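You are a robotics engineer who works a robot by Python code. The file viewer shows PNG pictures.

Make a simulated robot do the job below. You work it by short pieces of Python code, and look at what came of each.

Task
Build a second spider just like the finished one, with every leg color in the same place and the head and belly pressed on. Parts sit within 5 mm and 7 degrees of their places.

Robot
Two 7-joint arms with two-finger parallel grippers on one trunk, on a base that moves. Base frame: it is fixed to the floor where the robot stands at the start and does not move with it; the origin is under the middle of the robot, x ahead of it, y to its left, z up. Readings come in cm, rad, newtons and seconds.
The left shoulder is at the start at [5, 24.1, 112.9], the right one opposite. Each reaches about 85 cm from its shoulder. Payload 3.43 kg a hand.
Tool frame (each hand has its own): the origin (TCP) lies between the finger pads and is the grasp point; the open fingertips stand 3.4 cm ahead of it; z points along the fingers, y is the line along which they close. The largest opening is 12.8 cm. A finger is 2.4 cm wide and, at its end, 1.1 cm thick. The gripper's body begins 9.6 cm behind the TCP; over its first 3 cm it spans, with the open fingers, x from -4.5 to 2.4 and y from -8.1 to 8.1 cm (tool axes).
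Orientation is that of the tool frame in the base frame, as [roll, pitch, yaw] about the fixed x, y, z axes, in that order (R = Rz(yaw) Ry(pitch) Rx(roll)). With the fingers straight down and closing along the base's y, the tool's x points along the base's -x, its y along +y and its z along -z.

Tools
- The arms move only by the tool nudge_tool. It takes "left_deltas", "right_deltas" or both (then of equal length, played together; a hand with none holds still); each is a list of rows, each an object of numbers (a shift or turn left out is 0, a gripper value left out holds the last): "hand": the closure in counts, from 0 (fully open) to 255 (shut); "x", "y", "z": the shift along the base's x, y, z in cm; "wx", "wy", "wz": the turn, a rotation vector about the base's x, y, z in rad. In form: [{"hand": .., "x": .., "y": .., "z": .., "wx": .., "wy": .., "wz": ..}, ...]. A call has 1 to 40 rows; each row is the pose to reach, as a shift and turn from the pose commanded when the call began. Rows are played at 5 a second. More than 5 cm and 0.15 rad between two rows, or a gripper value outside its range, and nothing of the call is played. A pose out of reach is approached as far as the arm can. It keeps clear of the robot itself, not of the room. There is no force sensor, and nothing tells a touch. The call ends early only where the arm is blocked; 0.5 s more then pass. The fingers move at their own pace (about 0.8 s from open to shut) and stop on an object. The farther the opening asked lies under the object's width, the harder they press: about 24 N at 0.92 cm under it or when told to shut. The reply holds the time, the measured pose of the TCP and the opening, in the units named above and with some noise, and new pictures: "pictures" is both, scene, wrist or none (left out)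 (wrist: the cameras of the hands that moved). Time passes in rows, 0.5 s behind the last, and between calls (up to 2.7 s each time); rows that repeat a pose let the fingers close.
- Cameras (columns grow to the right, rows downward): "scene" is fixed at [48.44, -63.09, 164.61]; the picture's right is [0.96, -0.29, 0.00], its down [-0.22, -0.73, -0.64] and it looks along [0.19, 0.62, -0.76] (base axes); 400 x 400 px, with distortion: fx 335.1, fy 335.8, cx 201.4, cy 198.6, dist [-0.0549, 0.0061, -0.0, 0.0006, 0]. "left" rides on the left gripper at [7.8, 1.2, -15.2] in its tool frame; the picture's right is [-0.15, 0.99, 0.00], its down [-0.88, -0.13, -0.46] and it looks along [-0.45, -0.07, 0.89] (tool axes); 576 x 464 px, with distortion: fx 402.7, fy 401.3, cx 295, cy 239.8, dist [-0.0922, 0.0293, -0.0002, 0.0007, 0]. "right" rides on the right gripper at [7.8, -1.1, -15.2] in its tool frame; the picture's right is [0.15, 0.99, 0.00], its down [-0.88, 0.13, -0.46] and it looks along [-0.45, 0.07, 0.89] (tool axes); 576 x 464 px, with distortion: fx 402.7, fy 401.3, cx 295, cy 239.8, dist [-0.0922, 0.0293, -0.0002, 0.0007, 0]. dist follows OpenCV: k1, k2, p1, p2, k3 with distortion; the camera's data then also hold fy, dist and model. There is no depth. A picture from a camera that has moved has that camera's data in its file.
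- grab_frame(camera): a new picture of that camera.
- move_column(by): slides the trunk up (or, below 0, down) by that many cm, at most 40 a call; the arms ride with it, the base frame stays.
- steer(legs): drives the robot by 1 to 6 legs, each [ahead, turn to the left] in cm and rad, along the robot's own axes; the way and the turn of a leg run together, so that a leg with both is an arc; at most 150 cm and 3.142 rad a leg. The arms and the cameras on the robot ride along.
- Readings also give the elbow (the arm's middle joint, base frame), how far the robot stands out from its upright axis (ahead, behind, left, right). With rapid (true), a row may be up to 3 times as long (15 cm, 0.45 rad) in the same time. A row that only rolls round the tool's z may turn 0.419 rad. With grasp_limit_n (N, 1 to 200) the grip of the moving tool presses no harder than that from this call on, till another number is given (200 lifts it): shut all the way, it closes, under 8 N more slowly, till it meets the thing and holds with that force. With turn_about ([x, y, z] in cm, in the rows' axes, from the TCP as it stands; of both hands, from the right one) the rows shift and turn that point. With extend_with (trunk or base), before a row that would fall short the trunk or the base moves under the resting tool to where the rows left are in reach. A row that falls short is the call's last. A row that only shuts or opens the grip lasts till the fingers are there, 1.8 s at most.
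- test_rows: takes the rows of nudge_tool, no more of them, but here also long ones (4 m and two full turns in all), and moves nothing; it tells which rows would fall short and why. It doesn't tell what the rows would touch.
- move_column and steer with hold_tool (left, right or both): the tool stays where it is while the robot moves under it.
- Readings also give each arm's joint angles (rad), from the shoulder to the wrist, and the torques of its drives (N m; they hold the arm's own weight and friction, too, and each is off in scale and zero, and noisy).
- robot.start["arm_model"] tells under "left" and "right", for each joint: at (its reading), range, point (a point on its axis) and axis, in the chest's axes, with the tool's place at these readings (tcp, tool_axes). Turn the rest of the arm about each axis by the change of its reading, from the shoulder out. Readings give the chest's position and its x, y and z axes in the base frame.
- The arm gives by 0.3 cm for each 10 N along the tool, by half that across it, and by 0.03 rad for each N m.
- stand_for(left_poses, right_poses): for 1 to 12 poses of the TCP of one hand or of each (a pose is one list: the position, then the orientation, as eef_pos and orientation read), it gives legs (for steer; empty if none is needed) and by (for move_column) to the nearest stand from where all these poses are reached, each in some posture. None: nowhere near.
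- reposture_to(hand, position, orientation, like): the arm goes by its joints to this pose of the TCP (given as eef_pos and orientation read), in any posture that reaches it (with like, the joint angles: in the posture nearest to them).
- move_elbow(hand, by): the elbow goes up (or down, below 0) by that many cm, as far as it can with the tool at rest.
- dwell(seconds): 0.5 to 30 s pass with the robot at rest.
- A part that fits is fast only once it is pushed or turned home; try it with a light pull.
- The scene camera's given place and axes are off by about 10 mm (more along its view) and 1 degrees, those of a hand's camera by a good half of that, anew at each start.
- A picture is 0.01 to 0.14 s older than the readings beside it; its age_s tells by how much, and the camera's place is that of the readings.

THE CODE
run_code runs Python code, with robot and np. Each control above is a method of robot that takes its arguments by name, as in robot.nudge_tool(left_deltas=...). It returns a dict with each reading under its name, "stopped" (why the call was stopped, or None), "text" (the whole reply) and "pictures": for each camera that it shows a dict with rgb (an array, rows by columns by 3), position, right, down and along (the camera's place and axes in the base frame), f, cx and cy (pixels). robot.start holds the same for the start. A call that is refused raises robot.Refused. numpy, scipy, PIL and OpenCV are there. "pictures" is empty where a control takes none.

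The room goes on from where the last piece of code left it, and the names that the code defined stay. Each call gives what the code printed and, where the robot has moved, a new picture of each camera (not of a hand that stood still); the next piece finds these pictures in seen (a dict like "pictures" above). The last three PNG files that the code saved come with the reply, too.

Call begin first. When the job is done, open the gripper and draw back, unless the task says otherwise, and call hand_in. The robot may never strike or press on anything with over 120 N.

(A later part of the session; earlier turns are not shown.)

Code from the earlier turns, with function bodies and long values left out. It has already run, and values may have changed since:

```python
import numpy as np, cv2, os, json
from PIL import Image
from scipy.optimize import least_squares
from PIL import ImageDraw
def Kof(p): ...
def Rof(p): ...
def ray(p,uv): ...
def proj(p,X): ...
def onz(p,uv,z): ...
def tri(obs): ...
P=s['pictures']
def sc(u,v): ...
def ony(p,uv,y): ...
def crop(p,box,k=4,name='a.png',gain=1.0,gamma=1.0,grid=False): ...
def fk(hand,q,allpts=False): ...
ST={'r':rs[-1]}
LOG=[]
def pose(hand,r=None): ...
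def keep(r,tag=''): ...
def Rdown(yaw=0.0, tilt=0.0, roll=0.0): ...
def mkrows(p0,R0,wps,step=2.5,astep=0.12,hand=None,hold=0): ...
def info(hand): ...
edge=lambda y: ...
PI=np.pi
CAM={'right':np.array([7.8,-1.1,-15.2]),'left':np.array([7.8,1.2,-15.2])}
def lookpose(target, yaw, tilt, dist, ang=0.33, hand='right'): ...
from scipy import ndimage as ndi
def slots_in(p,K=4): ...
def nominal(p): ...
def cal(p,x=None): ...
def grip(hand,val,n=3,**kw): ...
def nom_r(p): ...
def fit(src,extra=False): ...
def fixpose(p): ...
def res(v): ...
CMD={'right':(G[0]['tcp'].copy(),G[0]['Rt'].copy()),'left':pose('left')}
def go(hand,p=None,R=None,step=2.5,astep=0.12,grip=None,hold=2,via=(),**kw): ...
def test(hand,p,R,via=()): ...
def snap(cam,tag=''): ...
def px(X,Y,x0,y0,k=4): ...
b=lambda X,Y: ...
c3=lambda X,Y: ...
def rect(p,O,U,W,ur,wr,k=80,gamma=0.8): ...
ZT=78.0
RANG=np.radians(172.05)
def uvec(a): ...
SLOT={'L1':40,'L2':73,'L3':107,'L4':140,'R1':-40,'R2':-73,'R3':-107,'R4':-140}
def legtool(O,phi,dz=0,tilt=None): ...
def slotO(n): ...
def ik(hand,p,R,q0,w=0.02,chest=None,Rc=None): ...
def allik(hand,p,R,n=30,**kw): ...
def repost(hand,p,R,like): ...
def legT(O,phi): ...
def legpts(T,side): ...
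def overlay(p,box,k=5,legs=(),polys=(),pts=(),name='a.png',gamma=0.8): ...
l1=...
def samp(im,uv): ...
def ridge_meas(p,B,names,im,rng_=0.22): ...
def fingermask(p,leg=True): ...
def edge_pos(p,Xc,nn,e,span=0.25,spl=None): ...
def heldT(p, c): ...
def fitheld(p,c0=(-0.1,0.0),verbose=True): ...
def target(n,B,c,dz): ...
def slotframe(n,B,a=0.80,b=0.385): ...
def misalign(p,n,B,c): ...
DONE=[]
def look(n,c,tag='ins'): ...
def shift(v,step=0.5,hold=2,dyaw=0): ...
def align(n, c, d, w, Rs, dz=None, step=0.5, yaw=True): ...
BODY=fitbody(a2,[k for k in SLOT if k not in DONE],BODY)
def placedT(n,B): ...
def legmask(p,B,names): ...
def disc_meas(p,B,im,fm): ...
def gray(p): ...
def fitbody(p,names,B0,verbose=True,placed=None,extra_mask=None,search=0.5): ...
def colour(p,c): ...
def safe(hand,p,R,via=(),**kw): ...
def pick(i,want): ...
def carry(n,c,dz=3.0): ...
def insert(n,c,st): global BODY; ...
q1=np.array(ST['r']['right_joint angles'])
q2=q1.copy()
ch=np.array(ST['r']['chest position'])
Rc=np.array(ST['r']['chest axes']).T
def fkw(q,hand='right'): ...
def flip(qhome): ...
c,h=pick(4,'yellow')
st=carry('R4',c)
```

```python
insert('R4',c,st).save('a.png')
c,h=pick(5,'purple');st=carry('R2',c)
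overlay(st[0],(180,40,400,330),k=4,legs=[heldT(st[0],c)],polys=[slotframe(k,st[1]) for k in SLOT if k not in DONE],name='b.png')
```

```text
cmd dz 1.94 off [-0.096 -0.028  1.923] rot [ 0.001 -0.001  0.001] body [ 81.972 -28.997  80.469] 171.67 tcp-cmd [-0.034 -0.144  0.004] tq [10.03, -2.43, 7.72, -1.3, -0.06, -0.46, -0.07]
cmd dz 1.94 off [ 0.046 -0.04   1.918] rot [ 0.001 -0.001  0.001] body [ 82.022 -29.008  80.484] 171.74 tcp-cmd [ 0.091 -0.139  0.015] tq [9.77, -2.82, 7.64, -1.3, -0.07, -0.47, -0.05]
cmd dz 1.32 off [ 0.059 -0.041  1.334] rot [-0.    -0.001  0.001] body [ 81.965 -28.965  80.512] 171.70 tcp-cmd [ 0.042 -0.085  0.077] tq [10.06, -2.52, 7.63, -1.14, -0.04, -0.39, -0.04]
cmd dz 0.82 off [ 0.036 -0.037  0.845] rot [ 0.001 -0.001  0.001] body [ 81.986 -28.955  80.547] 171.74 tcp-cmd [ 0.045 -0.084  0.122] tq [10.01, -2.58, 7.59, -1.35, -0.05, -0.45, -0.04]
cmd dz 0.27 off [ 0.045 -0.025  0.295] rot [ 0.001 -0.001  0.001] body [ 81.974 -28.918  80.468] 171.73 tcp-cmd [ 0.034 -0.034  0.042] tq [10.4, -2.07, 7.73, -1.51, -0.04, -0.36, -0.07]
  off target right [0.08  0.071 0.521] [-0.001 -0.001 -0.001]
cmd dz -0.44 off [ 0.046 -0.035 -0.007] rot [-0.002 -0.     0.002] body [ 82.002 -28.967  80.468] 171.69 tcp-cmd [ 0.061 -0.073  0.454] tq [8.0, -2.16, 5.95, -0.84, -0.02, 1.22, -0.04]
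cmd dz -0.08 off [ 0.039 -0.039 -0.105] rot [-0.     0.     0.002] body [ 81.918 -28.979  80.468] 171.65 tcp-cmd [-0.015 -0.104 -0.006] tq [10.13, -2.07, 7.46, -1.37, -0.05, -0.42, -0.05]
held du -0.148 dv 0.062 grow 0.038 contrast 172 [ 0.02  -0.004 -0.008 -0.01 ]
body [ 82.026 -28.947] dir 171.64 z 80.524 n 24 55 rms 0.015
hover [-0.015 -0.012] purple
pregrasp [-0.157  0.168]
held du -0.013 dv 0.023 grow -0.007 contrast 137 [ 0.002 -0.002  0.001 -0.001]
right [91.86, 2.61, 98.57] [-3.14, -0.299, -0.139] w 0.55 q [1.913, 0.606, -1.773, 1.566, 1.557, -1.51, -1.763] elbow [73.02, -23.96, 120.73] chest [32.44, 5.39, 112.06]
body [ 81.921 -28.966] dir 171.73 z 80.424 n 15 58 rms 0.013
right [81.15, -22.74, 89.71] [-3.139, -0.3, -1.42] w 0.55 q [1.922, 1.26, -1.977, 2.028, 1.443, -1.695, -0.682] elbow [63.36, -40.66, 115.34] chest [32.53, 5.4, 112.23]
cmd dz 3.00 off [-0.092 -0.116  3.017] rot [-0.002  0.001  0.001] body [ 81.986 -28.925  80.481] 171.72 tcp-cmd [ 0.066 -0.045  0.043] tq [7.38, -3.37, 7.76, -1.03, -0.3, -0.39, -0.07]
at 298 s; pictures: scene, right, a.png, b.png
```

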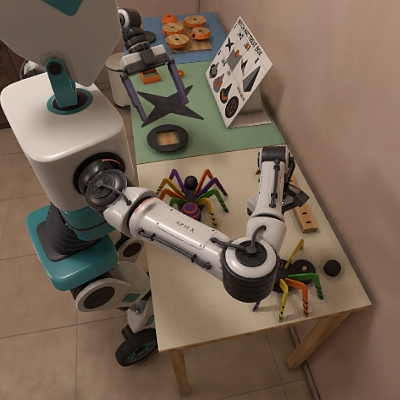

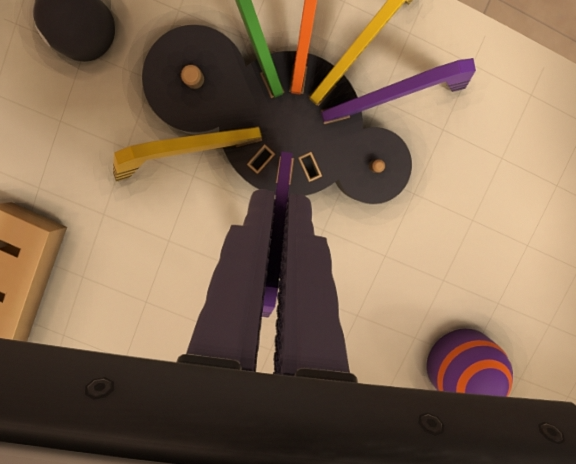

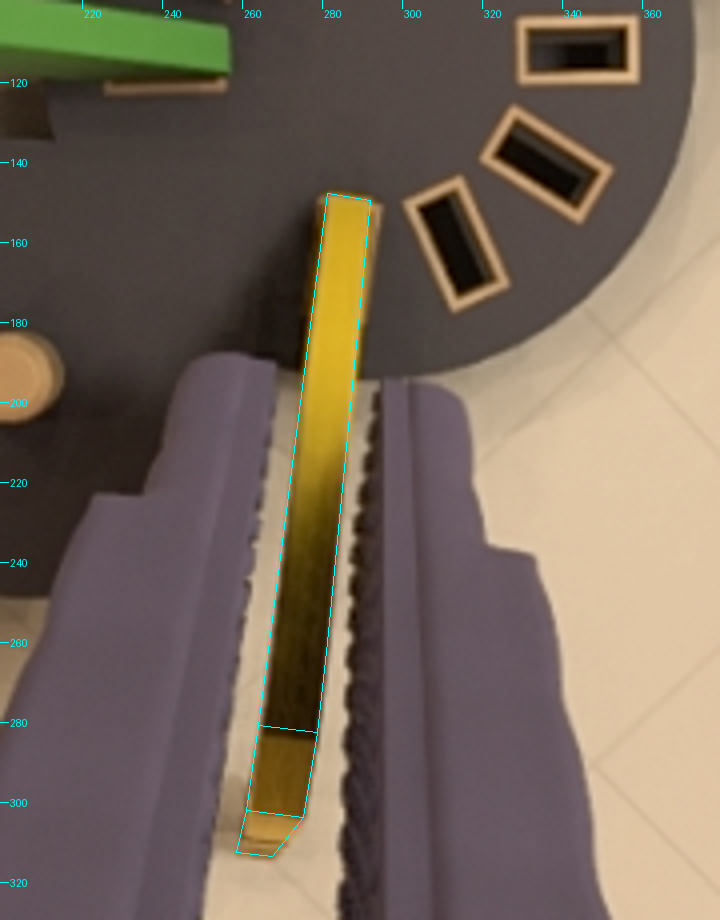

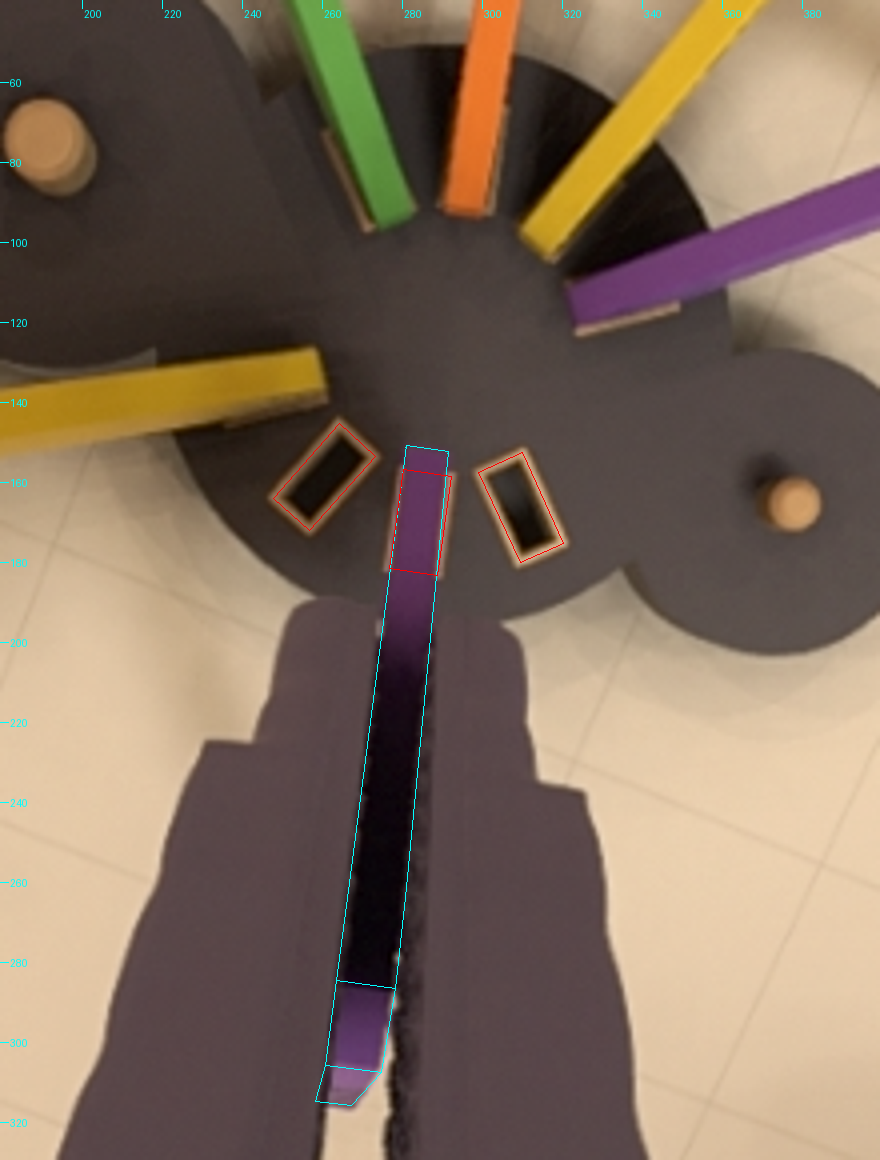

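```python
insert('R2',c,st).save('a.png')
c,h=pick(6,'green');st=carry('R3',c)
overlay(st[0],(180,40,400,330),k=4,legs=[heldT(st[0],c)],polys=[slotframe(k,st[1]) for k in SLOT if k not in DONE],name='b.png')
```

```text
cmd dz 1.83 off [ 0.028 -0.061  1.85 ] rot [-0.     0.002  0.   ] body [ 81.951 -28.953  80.382] 171.65 tcp-cmd [ 0.063 -0.01  -0.058] tq [7.06, -3.6, 7.67, -0.27, -0.37, -0.28, -0.02]
cmd dz 1.83 off [-0.053 -0.016  1.85 ] rot [0.001 0.001 0.001] body [ 81.911 -28.92   80.428] 171.66 tcp-cmd [ 0.035 -0.04  -0.01 ] tq [7.63, -3.06, 7.71, -0.56, -0.31, -0.38, -0.02]
cmd dz 1.83 off [-0.057 -0.017  1.85 ] rot [0. 0. 0.] body [ 81.925 -28.907  80.429] 171.73 tcp-cmd [ 0.057 -0.073 -0.005] tq [7.37, -2.81, 7.82, -0.71, -0.34, -0.35, -0.03]
cmd dz 1.83 off [0.08  0.033 1.843] rot [-0.     0.001  0.001] body [ 82.068 -29.03   80.39 ] 171.71 tcp-cmd [ 0.145 -0.105 -0.052] tq [7.28, -2.98, 7.8, -0.73, -0.33, -0.32, -0.07]
cmd dz 1.29 off [0.037 0.012 1.303] rot [-0.002  0.004  0.   ] body [ 81.901 -29.061  80.449] 171.74 tcp-cmd [-0.01  -0.158  0.   ] tq [7.11, -2.98, 7.62, -0.51, -0.13, -0.06, -0.08]
cmd dz 0.79 off [0.031 0.013 0.824] rot [-0.002  0.002  0.   ] body [ 81.886 -28.992  80.406] 171.71 tcp-cmd [-0.017 -0.103 -0.017] tq [7.3, -3.2, 7.53, -0.63, -0.25, -0.43, -0.06]
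cmd dz 0.24 off [0.035 0.007 0.235] rot [-0.     0.002  0.   ] body [ 81.925 -28.985  80.42 ] 171.74 tcp-cmd [ 0.035 -0.095 -0.04 ] tq [7.53, -2.45, 7.67, -0.42, -0.32, -0.38, -0.02]
  off target right [0.084 0.007 0.395] [-0.006 -0.001  0.003]
cmd dz -0.42 off [ 0.031 -0.005  0.027] rot [-0.001  0.006  0.   ] body [ 82.034 -28.964  80.396] 171.71 tcp-cmd [ 0.15  -0.05   0.369] tq [5.32, -3.19, 5.36, -0.31, 0.14, 1.02, -0.04]
cmd dz -0.06 off [ 0.031 -0.002  0.033] rot [-0.001  0.004  0.   ] body [ 82.04  -28.956  80.391] 171.65 tcp-cmd [ 0.16  -0.054  0.016] tq [7.64, -3.08, 7.6, -0.68, -0.33, -0.35, -0.03]
held du 0.070 dv 0.076 grow 0.055 contrast 38 [ 0.025  0.011 -0.01  -0.013]
body [ 82.034 -29.004] dir 171.64 z 80.390 n 16 58 rms 0.011
hover [-0.004  0.185] green
pregrasp [-0.133  0.026]
held du -0.097 dv 0.024 grow -0.004 contrast 115 [-0.001  0.003 -0.    -0.002]
right [92.35, 6.09, 98.7] [3.14, -0.297, -0.137] w 0.55 q [1.902, 0.489, -1.77, 1.454, 1.573, -1.511, -1.761] elbow [73.75, -20.71, 120.68] chest [32.48, 5.32, 111.98]
body [ 82.034 -28.991] dir 171.70 z 80.486 n 8 56 rms 0.018
right [84.69, -23.35, 89.73] [3.137, -0.299, -2.013] w 0.55 q [1.916, 1.117, -2.021, 1.695, 1.62, -1.703, -0.293] elbow [66.29, -37.84, 116.71] chest [32.52, 5.42, 112.25]
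cmd dz 3.00 off [-0.073 -0.108  3.004] rot [ 0.004 -0.002 -0.001] body [ 81.944 -28.917  80.519] 171.71 tcp-cmd [-0.008 -0.044  0.079] tq [9.32, -3.25, 7.97, -1.36, -0.21, -0.54, -0.03]
at 327 s; pictures: scene, right, a.png, b.png
```

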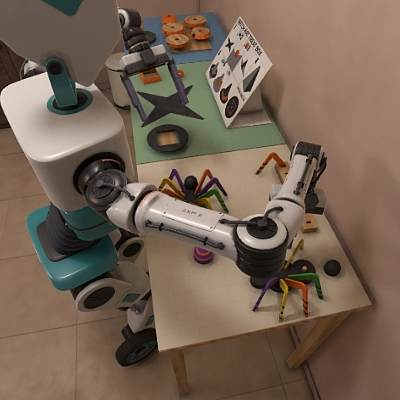

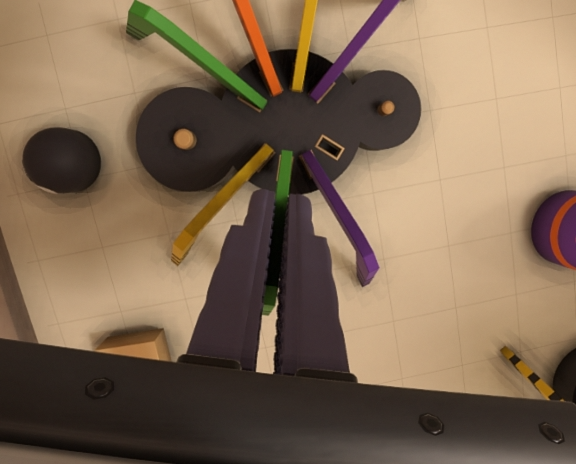

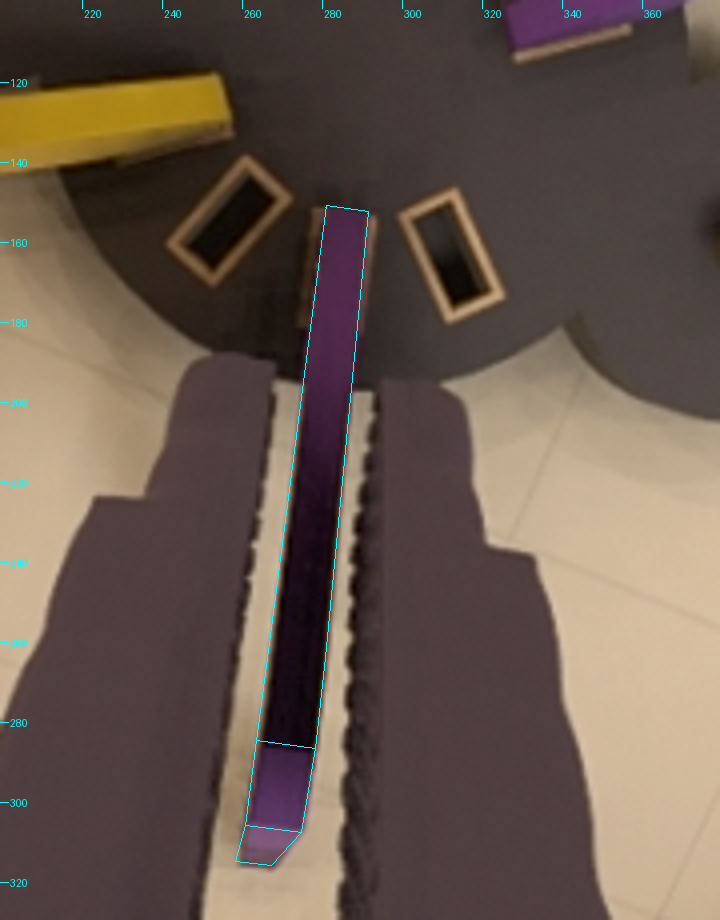

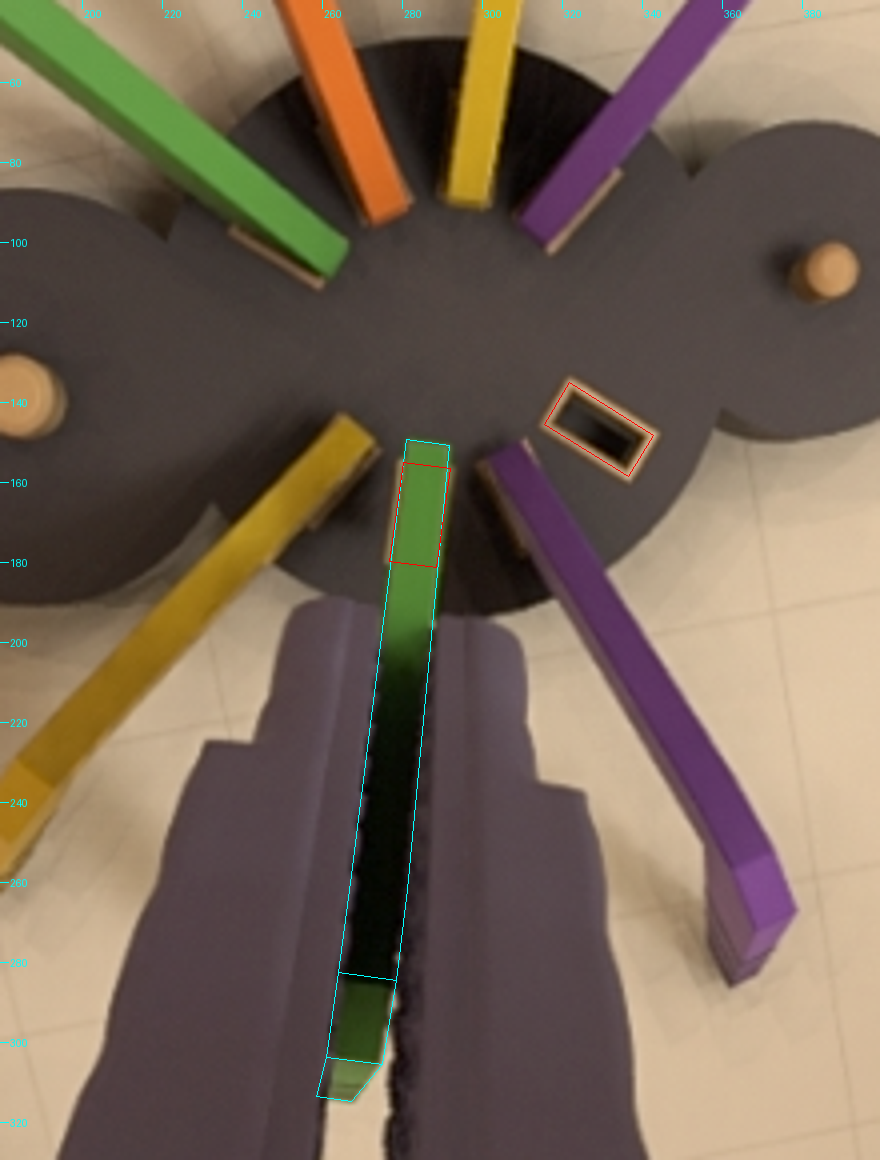

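```python
insert('R3',c,st).save('a.png')
c,h=pick(7,'orange');Image.fromarray(h['rgb']).save('c.png');st=carry('R1',c)
overlay(st[0],(180,40,400,330),k=4,legs=[heldT(st[0],c)],polys=[slotframe(k,st[1]) for k in SLOT if k not in DONE],name='b.png')
```

```text
cmd dz 1.85 off [-0.034 -0.073  1.829] rot [ 0.004 -0.001 -0.002] body [ 82.001 -28.955  80.494] 171.68 tcp-cmd [ 0.087 -0.108  0.029] tq [8.7, -3.49, 8.13, -1.36, -0.11, -0.51, -0.05]
cmd dz 1.85 off [-0.031  0.035  1.838] rot [ 0.003 -0.001 -0.001] body [ 81.973 -28.993  80.47 ] 171.63 tcp-cmd [ 0.    -0.144  0.016] tq [9.37, -2.72, 7.74, -1.45, -0.13, -0.43, -0.09]
cmd dz 1.31 off [ 0.06  -0.049  1.335] rot [ 0.004 -0.001 -0.001] body [ 81.951 -28.992  80.463] 171.67 tcp-cmd [ 0.093 -0.097  0.044] tq [9.48, -2.37, 7.77, -0.82, -0.22, -0.44, -0.05]
cmd dz 0.81 off [-0.012  0.01   0.78 ] rot [ 0.002 -0.001 -0.001] body [ 81.984 -29.003  80.461] 171.65 tcp-cmd [ 0.032 -0.142 -0.013] tq [8.64, -3.52, 7.8, -1.05, -0.13, -0.48, -0.07]
cmd dz 0.26 off [-0.013  0.013  0.25 ] rot [ 0.003 -0.    -0.001] body [ 82.007 -28.977  80.558] 171.66 tcp-cmd [ 0.06  -0.113  0.1  ] tq [9.24, -2.28, 7.85, -1.01, -0.15, -0.46, -0.07]
  off target right [ 0.06  -0.037  0.412] [ 0.002  0.001 -0.002]
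cmd dz -0.41 off [-0.006  0.015 -0.038] rot [ 0.001 -0.001 -0.001] body [ 81.999 -28.991  80.485] 171.65 tcp-cmd [ 0.039 -0.121  0.412] tq [6.62, -2.48, 5.54, -0.31, 0.14, 1.02, -0.03]
cmd dz -0.05 off [-0.008  0.02  -0.026] rot [ 0.002 -0.001 -0.001] body [ 82.047 -28.967  80.446] 171.69 tcp-cmd [ 0.083 -0.097  0.026] tq [8.85, -2.64, 7.72, -1.23, -0.17, -0.42, -0.04]
held du -0.060 dv 0.047 grow 0.031 contrast 53 [ 0.021  0.003 -0.015 -0.008]
body [ 82.004 -28.952] dir 171.63 z 80.602 n 8 57 rms 0.017
hover [0.044 0.128] orange
pregrasp [-0.182  0.02 ]
held du -0.060 dv 0.024 grow -0.003 contrast 104 [ 0.001 -0.001  0.001 -0.001]
right [92.81, 9.72, 98.63] [3.14, -0.298, -0.141] w 0.53 q [1.881, 0.379, -1.768, 1.339, 1.578, -1.504, -1.761] elbow [74.2, -16.93, 120.92] chest [32.49, 5.3, 112.3]
body [ 82.018 -28.973] dir 171.66 z 80.443 n 0 44 rms 0.018
right [77.83, -24.39, 89.66] [-3.138, -0.3, -0.841] w 0.53 q [1.92, 1.511, -1.922, 2.286, 1.302, -1.653, -1.239] elbow [56.8, -44.66, 112.73] chest [32.5, 5.31, 111.9]
cmd dz 3.00 off [-0.09  -0.026  3.017] rot [-0.003 -0.     0.005] body [ 81.93  -28.977  80.429] 171.59 tcp-cmd [-0.02  -0.098 -0.003] tq [5.41, -3.1, 7.3, -0.51, -0.43, -0.25, -0.07]
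at 355 s; pictures: scene, right, a.png, c.png, b.png
```

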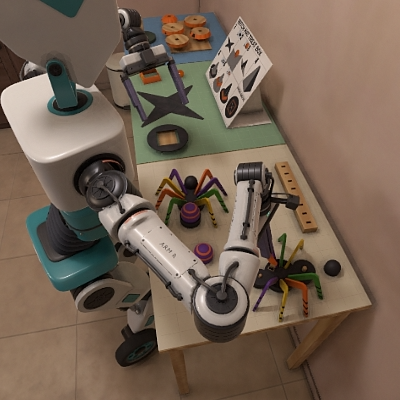

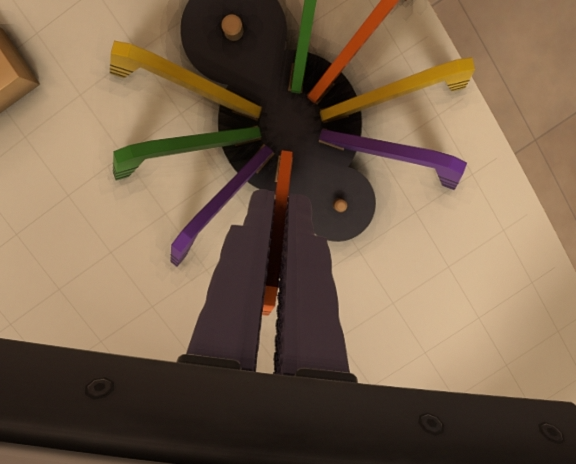

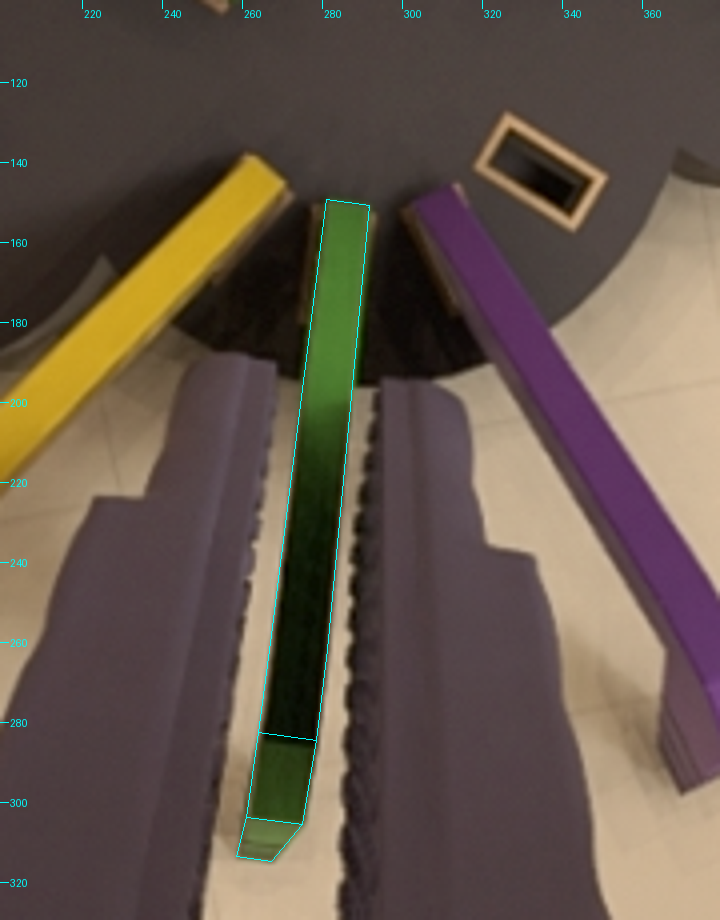

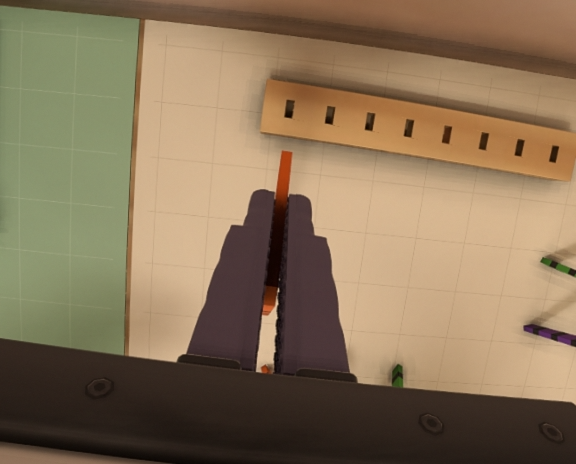

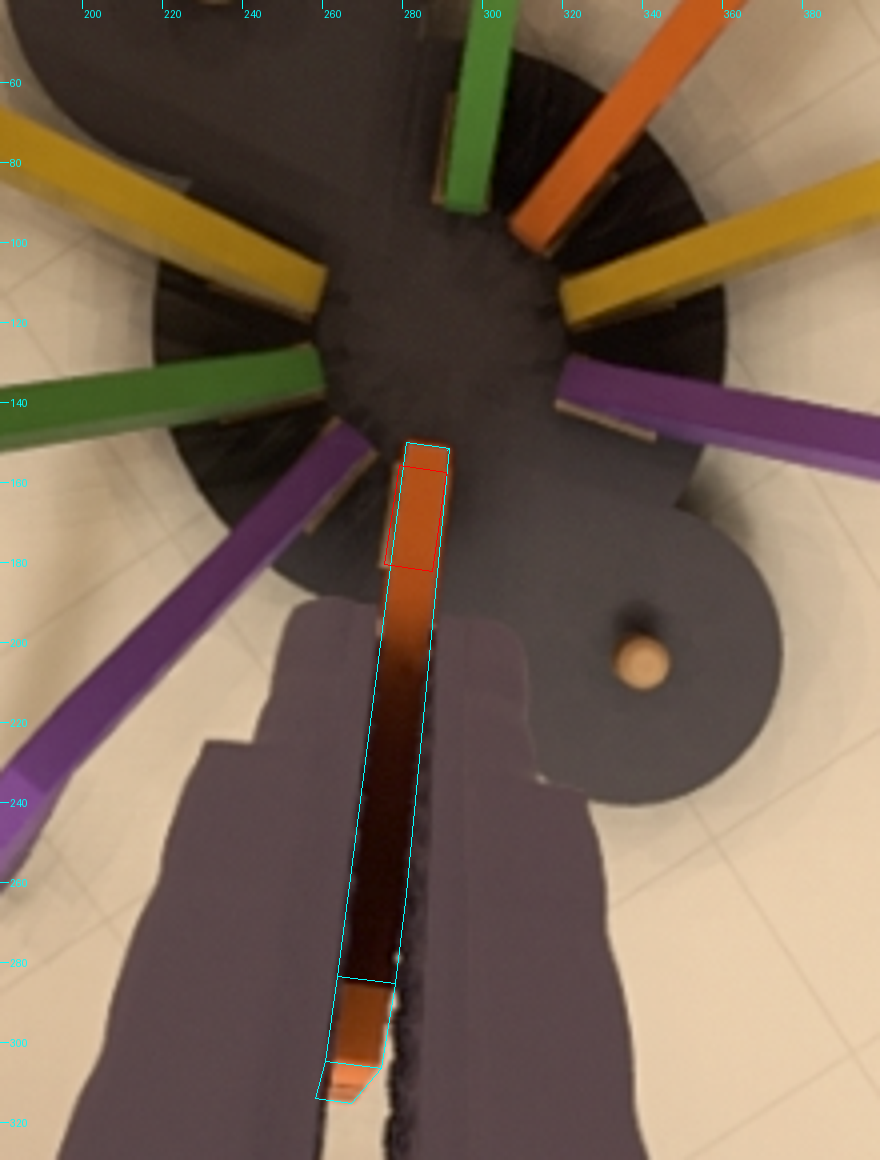

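```python
insert('R1',c,st).save('a.png')
grip('right',0,3);o1=snap('right','legs done')
overlay(o1,(100,0,500,300),k=3,legs=[placedT(k,fitbody(o1,[],BODY,verbose=False)) for k in SLOT],name='b.png')
```

```text
cmd dz 1.83 off [-0.001 -0.034  1.858] rot [-0.003  0.001 -0.004] body [ 81.966 -29.014  80.49 ] 171.61 tcp-cmd [ 0.028 -0.083  0.063] tq [5.31, -2.98, 7.33, -0.15, -0.46, -0.14, -0.08]
cmd dz 1.27 off [-0.011 -0.023  1.393] rot [-0.002  0.    -0.004] body [ 82.019 -28.977  80.371] 171.62 tcp-cmd [ 0.08  -0.065  0.038] tq [5.21, -2.61, 7.14, -0.01, -0.49, -0.18, -0.06]
cmd dz 0.77 off [ 0.01  -0.019  0.784] rot [-0.003  0.001 -0.003] body [ 82.029 -29.015  80.415] 171.54 tcp-cmd [ 0.075 -0.084 -0.029] tq [5.34, -2.68, 7.32, -0.14, -0.48, -0.19, -0.02]
cmd dz 0.22 off [ 0.008 -0.005  0.191] rot [-0.002  0.002 -0.004] body [ 81.934 -28.991  80.49 ] 171.58 tcp-cmd [-0.033 -0.064 -0.   ] tq [5.51, -2.5, 7.21, 0.05, -0.45, -0.17, -0.03]
cmd dz -0.39 off [ 0.003 -0.038  0.071] rot [-0.001 -0.001 -0.005] body [ 81.955 -28.955  80.313] 171.64 tcp-cmd [ 0.028 -0.02   0.322] tq [3.29, -3.18, 4.26, 0.2, 0.07, 0.69, -0.03]
cmd dz -0.03 off [ 0.01  -0.037 -0.027] rot [-0.002  0.    -0.004] body [ 81.912 -28.943  80.53 ] 171.55 tcp-cmd [-0.023  0.002  0.078] tq [5.55, -3.0, 7.29, -0.02, -0.49, -0.13, -0.04]
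held du -0.022 dv 0.058 grow 0.053 contrast 114 [ 0.023 -0.006 -0.006 -0.012]
body [ 81.985 -28.936] dir 171.62 z 80.396 n 0 45 rms 0.017
at 368 s; pictures: scene, right, a.png, b.png
```

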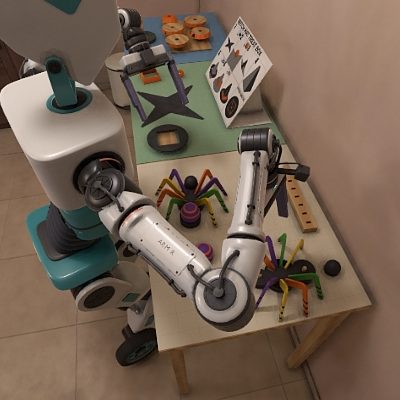

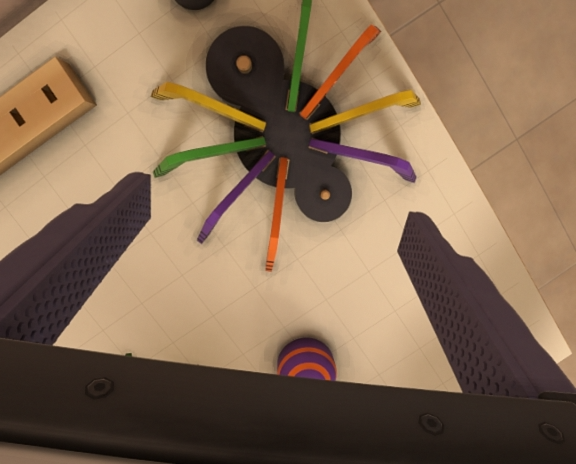

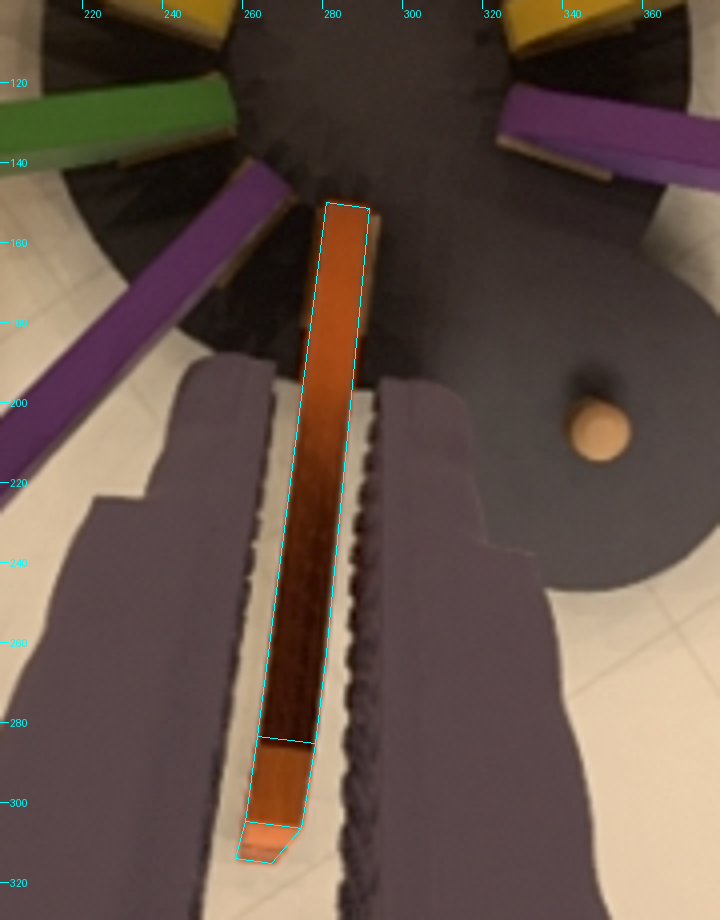

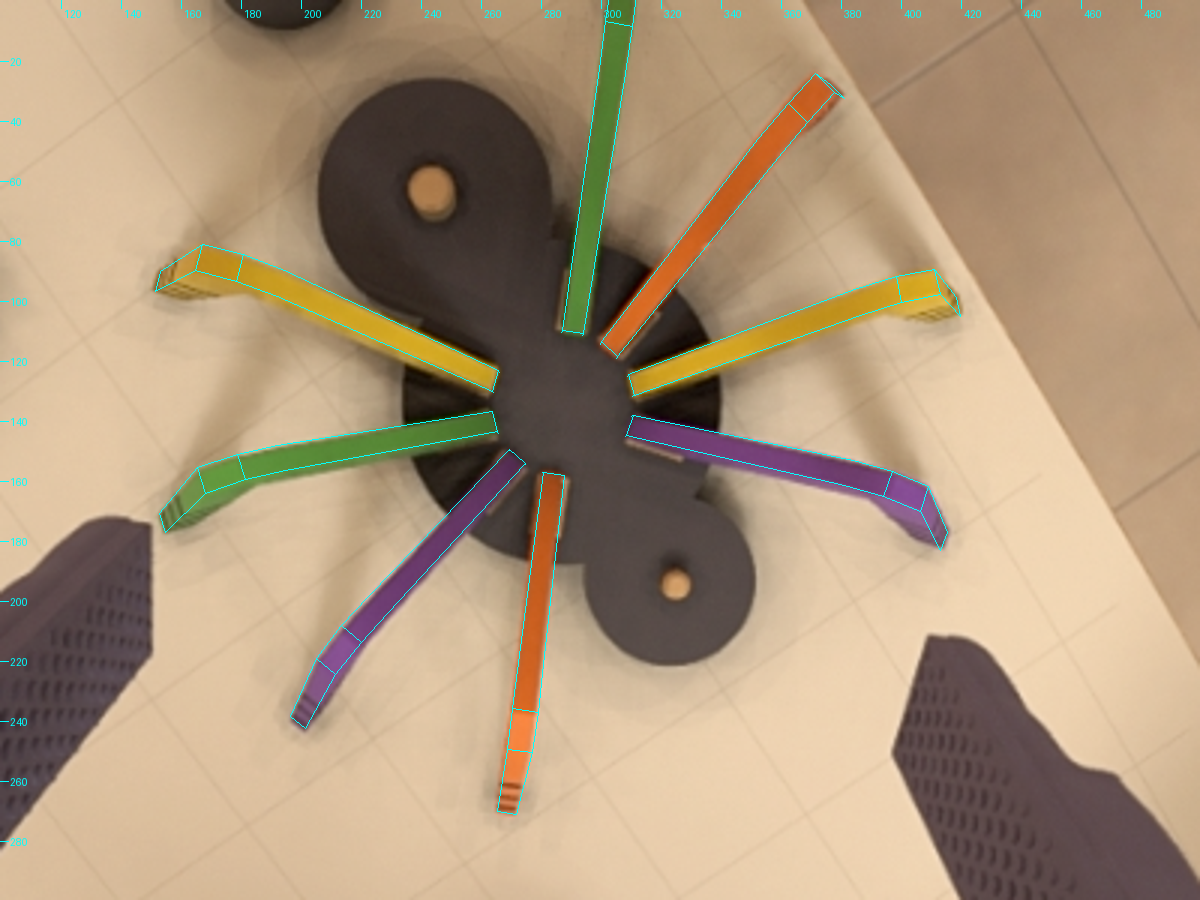

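```python
def tile(views,X,half=45,k=4,cols=4,gamma=0.6,name='a.png',draw=None):
    n=len(views);M=Image.new('RGB',(2*half*k*cols,2*half*k*((n+cols-1)//cols)))
    for i,p in enumerate(views):
        Xi=X[i] if np.ndim(X)==2 else X
        c=proj(p,Xi).round().astype(int);box=(c[0]-half,c[1]-half,c[0]+half,c[1]+half)
        I=crop(p,box,k,None,gamma=gamma,grid=True);d=ImageDraw.Draw(I);d.text((5,2*half*k-12),str(p.get('id')),fill='red')
        if draw: draw(d,p,lambda X_,p=p,box=box:[tuple(u) for u in (proj(p,np.atleast_2d(X_))-box[:2]+.5)*k])
        M.paste(I,(i%cols*2*half*k,i//cols*2*half*k))
    M.save(name)
HEAD0=np.array([96.7,-31.2,80.0])
def sees(p,X,m=45):
    u=proj(p,X);return m<u[0]<576-m and m<u[1]<330 and (X-p['position'])@p['along']>0 and not fingermask(p)[int(u[1]),int(u[0])]
RV=[cal(p) for p in LOG if p['cam']=='right']
cand=[p for p in RV if sees(p,HEAD0)]
sel=[]
for p in cand:
    if all(np.linalg.norm(p['position']-q['position'])>6 for q in sel): sel.append(p)
print([(p['id'],p['position'].round()) for p in sel])
tile(sel[:11]+[l1],HEAD0,name='a.png')
BEL0=np.array([63.5,-16,80.5]);selb=[]
for p in [p for p in RV if sees(p,BEL0)]:
    if all(np.linalg.norm(p['position']-q['position'])>3 for q in selb): selb.append(p)
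tile(selb[:7]+[l1],BEL0,half=55,k=3,name='b.png')
```

```text
[(11, array([ 82., -40., 105.])), (13, array([ 82., -47., 102.])), (17, array([ 84., -28., 107.])), (18, array([ 82., -22., 105.])), (19, array([ 76., -25., 105.])), (20, array([ 81., -14., 103.])), (22, array([ 91., -22., 104.])), (31, array([ 97., -12., 110.])), (36, array([ 98., -15., 105.])), (37, array([ 94., -17., 116.])), (64, array([ 80., -35., 111.])), (79, array([ 93., -11., 116.])), (93, array([ 84., -32., 116.])), (136, array([ 82., -26., 116.]))]
at 368 s; pictures: a.png, b.png
```

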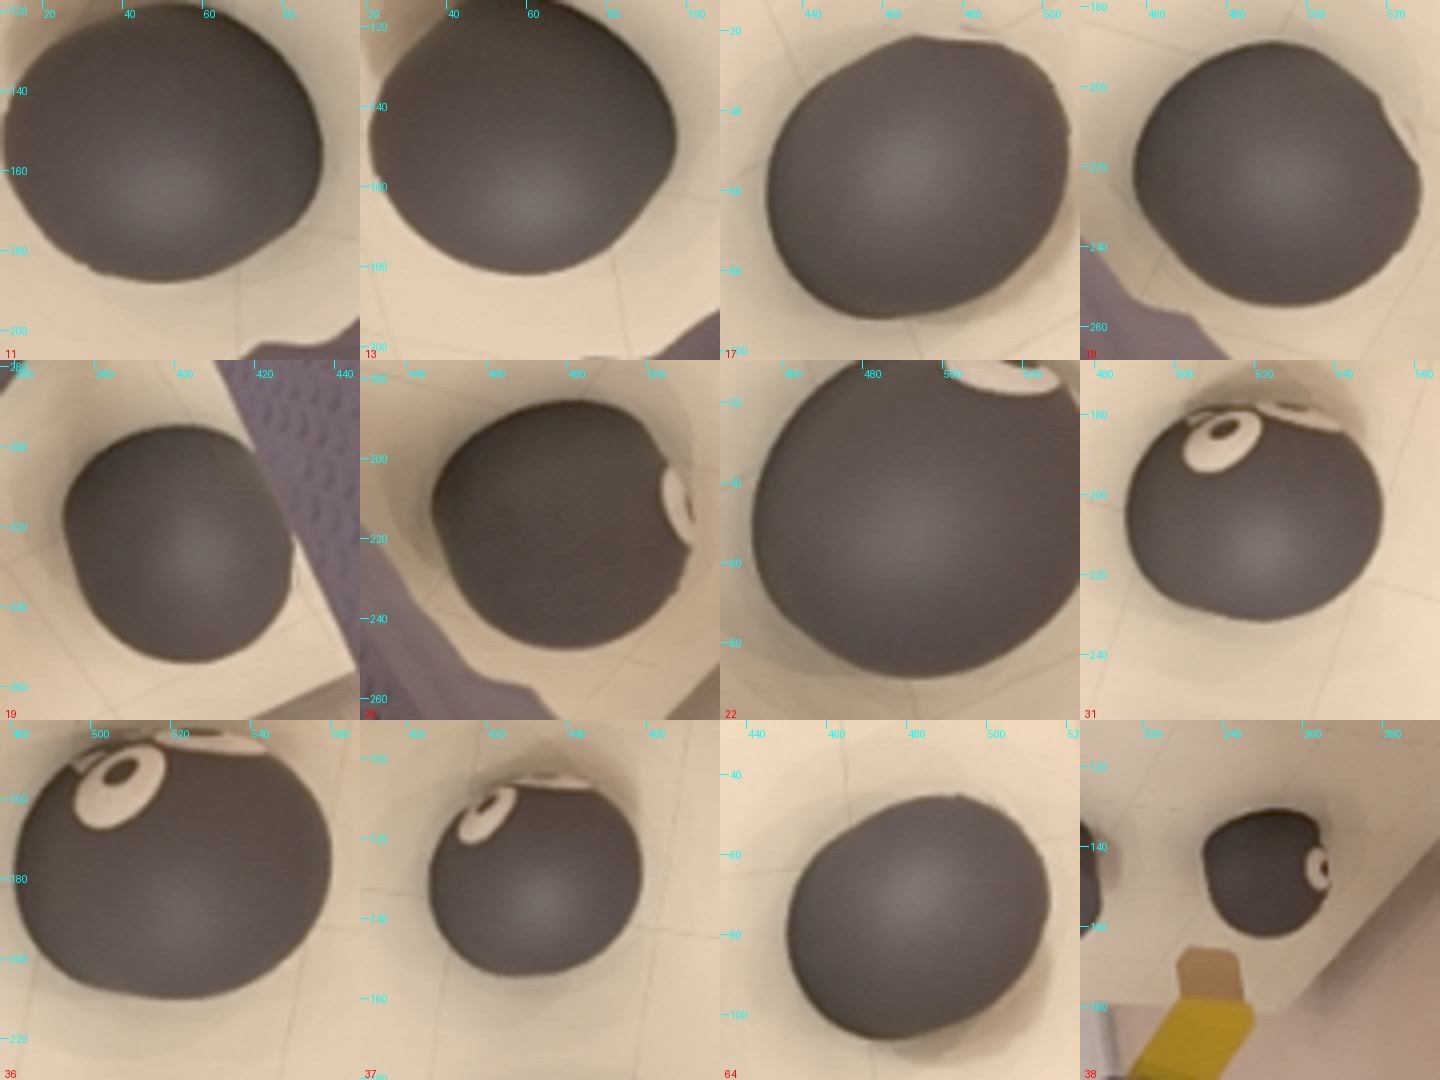

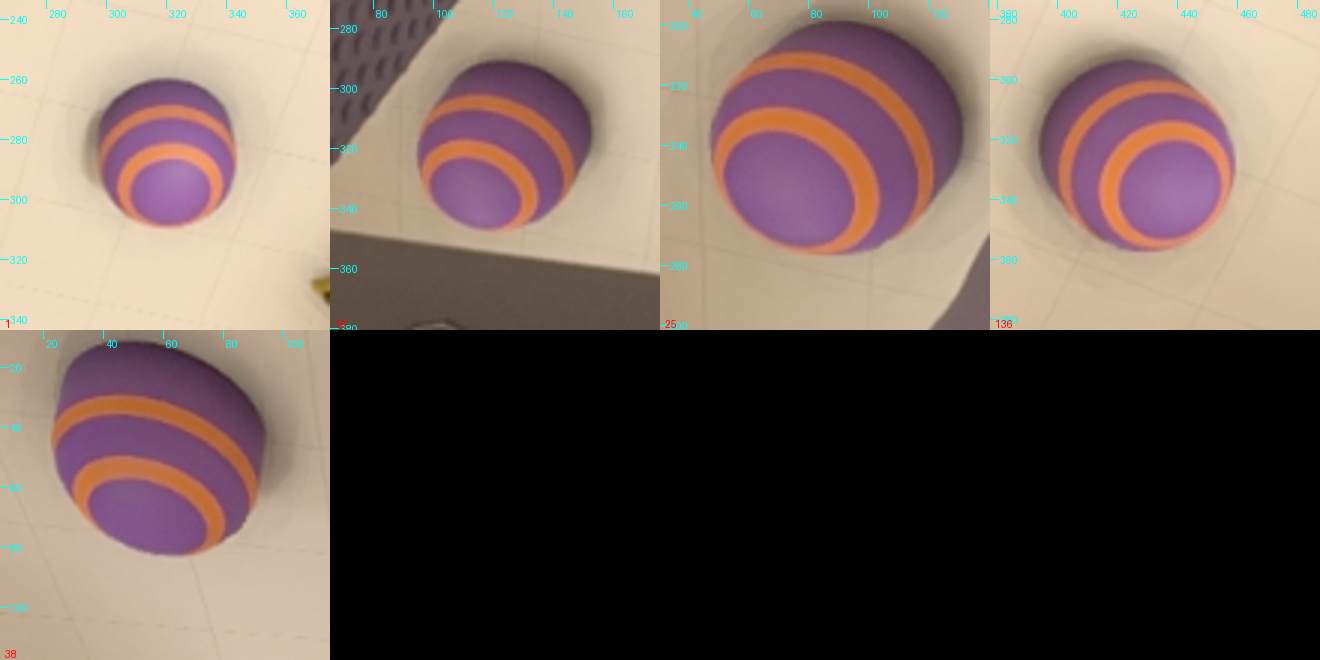

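```python
def support(n,C,sh):
    r,h,e=sh[:3];nh=np.linalg.norm(n[:,:2],axis=1)
    return n@C+np.where(n[:,2]<0,r*nh,h*n[:,2]+np.sqrt((r*nh)**2+(e*n[:,2])**2))
def outline_pts(p,C,sh,N=60):
    r,h,e=sh[:3];an=np.linspace(0,2*PI,72,endpoint=False);ring=np.c_[np.cos(an),np.sin(an),0*an]
    X=np.concatenate([C+r*ring]+[C+r*np.cos(t)*ring+[0,0,h+e*np.sin(t)] for t in np.linspace(0,PI/2,16)])
    uv=proj(p,X);hull=cv2.convexHull(uv.astype(np.float32))[:,0]
    cl=np.r_[hull,hull[:1]];L=np.r_[0,np.cumsum(np.linalg.norm(np.diff(cl,axis=0),axis=1))]
    at=lambda s_:np.c_[np.interp(s_%L[-1],L,cl[:,0]),np.interp(s_%L[-1],L,cl[:,1])]
    s_=np.linspace(0,L[-1],N,endpoint=False);P_=at(s_);T=at(s_+2)-at(s_-2);T/=np.linalg.norm(T,axis=1)[:,None]
    Nn=np.c_[T[:,1],-T[:,0]];Nn*=np.sign(((P_-P_.mean(0))*Nn).sum(1))[:,None]
    return P_,Nn,T
def sil_planes(p,C,sh,span=5,fm=None,minc=25):
    P_,Nn,T=outline_pts(p,C,sh);spl=p.setdefault('_spl',[ndi.spline_filter(p['rgb'][...,i].astype(float),3) for i in range(3)])
    fm=fingermask(p,leg=False) if fm is None else fm
    t=np.linspace(-span,span,8*span+1);out=[];us=[]
    for c,nn,tt in zip(P_,Nn,T):
        uv=c+t[:,None,None]*nn+np.array([-1,0,1.])[None,:,None]*tt;ui=uv[::4,1].round().astype(int)
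        if ui.min()<1 or ui[:,0].max()>574 or ui[:,1].max()>462 or fm[ui[:,1],ui[:,0]].any(): continue
        pr=samp(spl[1],uv).mean(1).clip(0)**2.2;g=np.gradient(pr);k=np.argmax(np.abs(g))
        if k<5 or k>len(t)-6 or abs(pr[k+5]**(1/2.2)-pr[k-5]**(1/2.2))<minc: continue
        w=np.abs(g[k-4:k+5]);e=c+nn*(w*t[k-4:k+5]).sum()/w.sum()
        d=ray(p,[e-tt,e+tt,e+nn]);n=np.cross(d[0],d[1]);n/=np.linalg.norm(n);n*=np.sign(n@d[2])
        out.append(np.r_[n,n@p['position']]);us.append(e)
    return np.array(out).reshape(-1,4),np.array(us)
def fitshape(views,C,sh):
    C=np.array(C,float);sh=np.array(sh,float);off=np.zeros((len(views),3))
    for span in (10,5,3):
        Pl=[sil_planes(p,C+o,sh,span)[0] for p,o in zip(views,off)]
        def r(v):
            o=v[5:].reshape(-1,3)
            return np.concatenate([(support(q[:,:3],np.r_[v[:2],ZT]+oo,v[2:5])-q[:,3])/0.02 for q,oo in zip(Pl,o)]+[v[5:]/0.05])
        f=least_squares(r,np.r_[C[:2],sh,off.ravel()],loss='soft_l1');C[:2]=f.x[:2];sh=f.x[2:5];off=f.x[5:].reshape(-1,3)
    print(C,sh,'rms',np.sqrt((f.fun**2).mean())*0.02,[len(q) for q in Pl]);return C,sh,off
HC,HSH,hoff=fitshape(sel,[96.7,-31.2,ZT],[2.1,1.8,2.1])
BEC,BSH,boff=fitshape(selb,[63.5,-16.3,ZT],[2.7,2.0,2.7])
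def dr(C,sh): return lambda d,p,f:[d.point(tuple((u-proj(p,C+[0,0,2]).round()+45+.5)*4),fill='cyan') for u in outline_pts(p,C,sh,400)[0]]
tile(sel[:12],HC+[0,0,2],name='a.png',draw=dr(HC,HSH))
tile(selb,BEC+[0,0,2],name='b.png',draw=dr(BEC,BSH))
crop(P['scene'],(260,280,400,400),8,'c.png',gamma=0.6,grid=True)
```

```text
[ 97.35  -31.431  78.   ] [2.191 1.407 2.268] rms 0.030015548164564122 [57, 57, 60, 47, 42, 46, 60, 53, 54, 56, 60, 57, 47, 58]
[ 63.675 -15.871  78.   ] [2.902 1.736 2.816] rms 0.013878207682430364 [55, 50, 53, 55]
at 368 s; pictures: a.png, b.png, c.png
```

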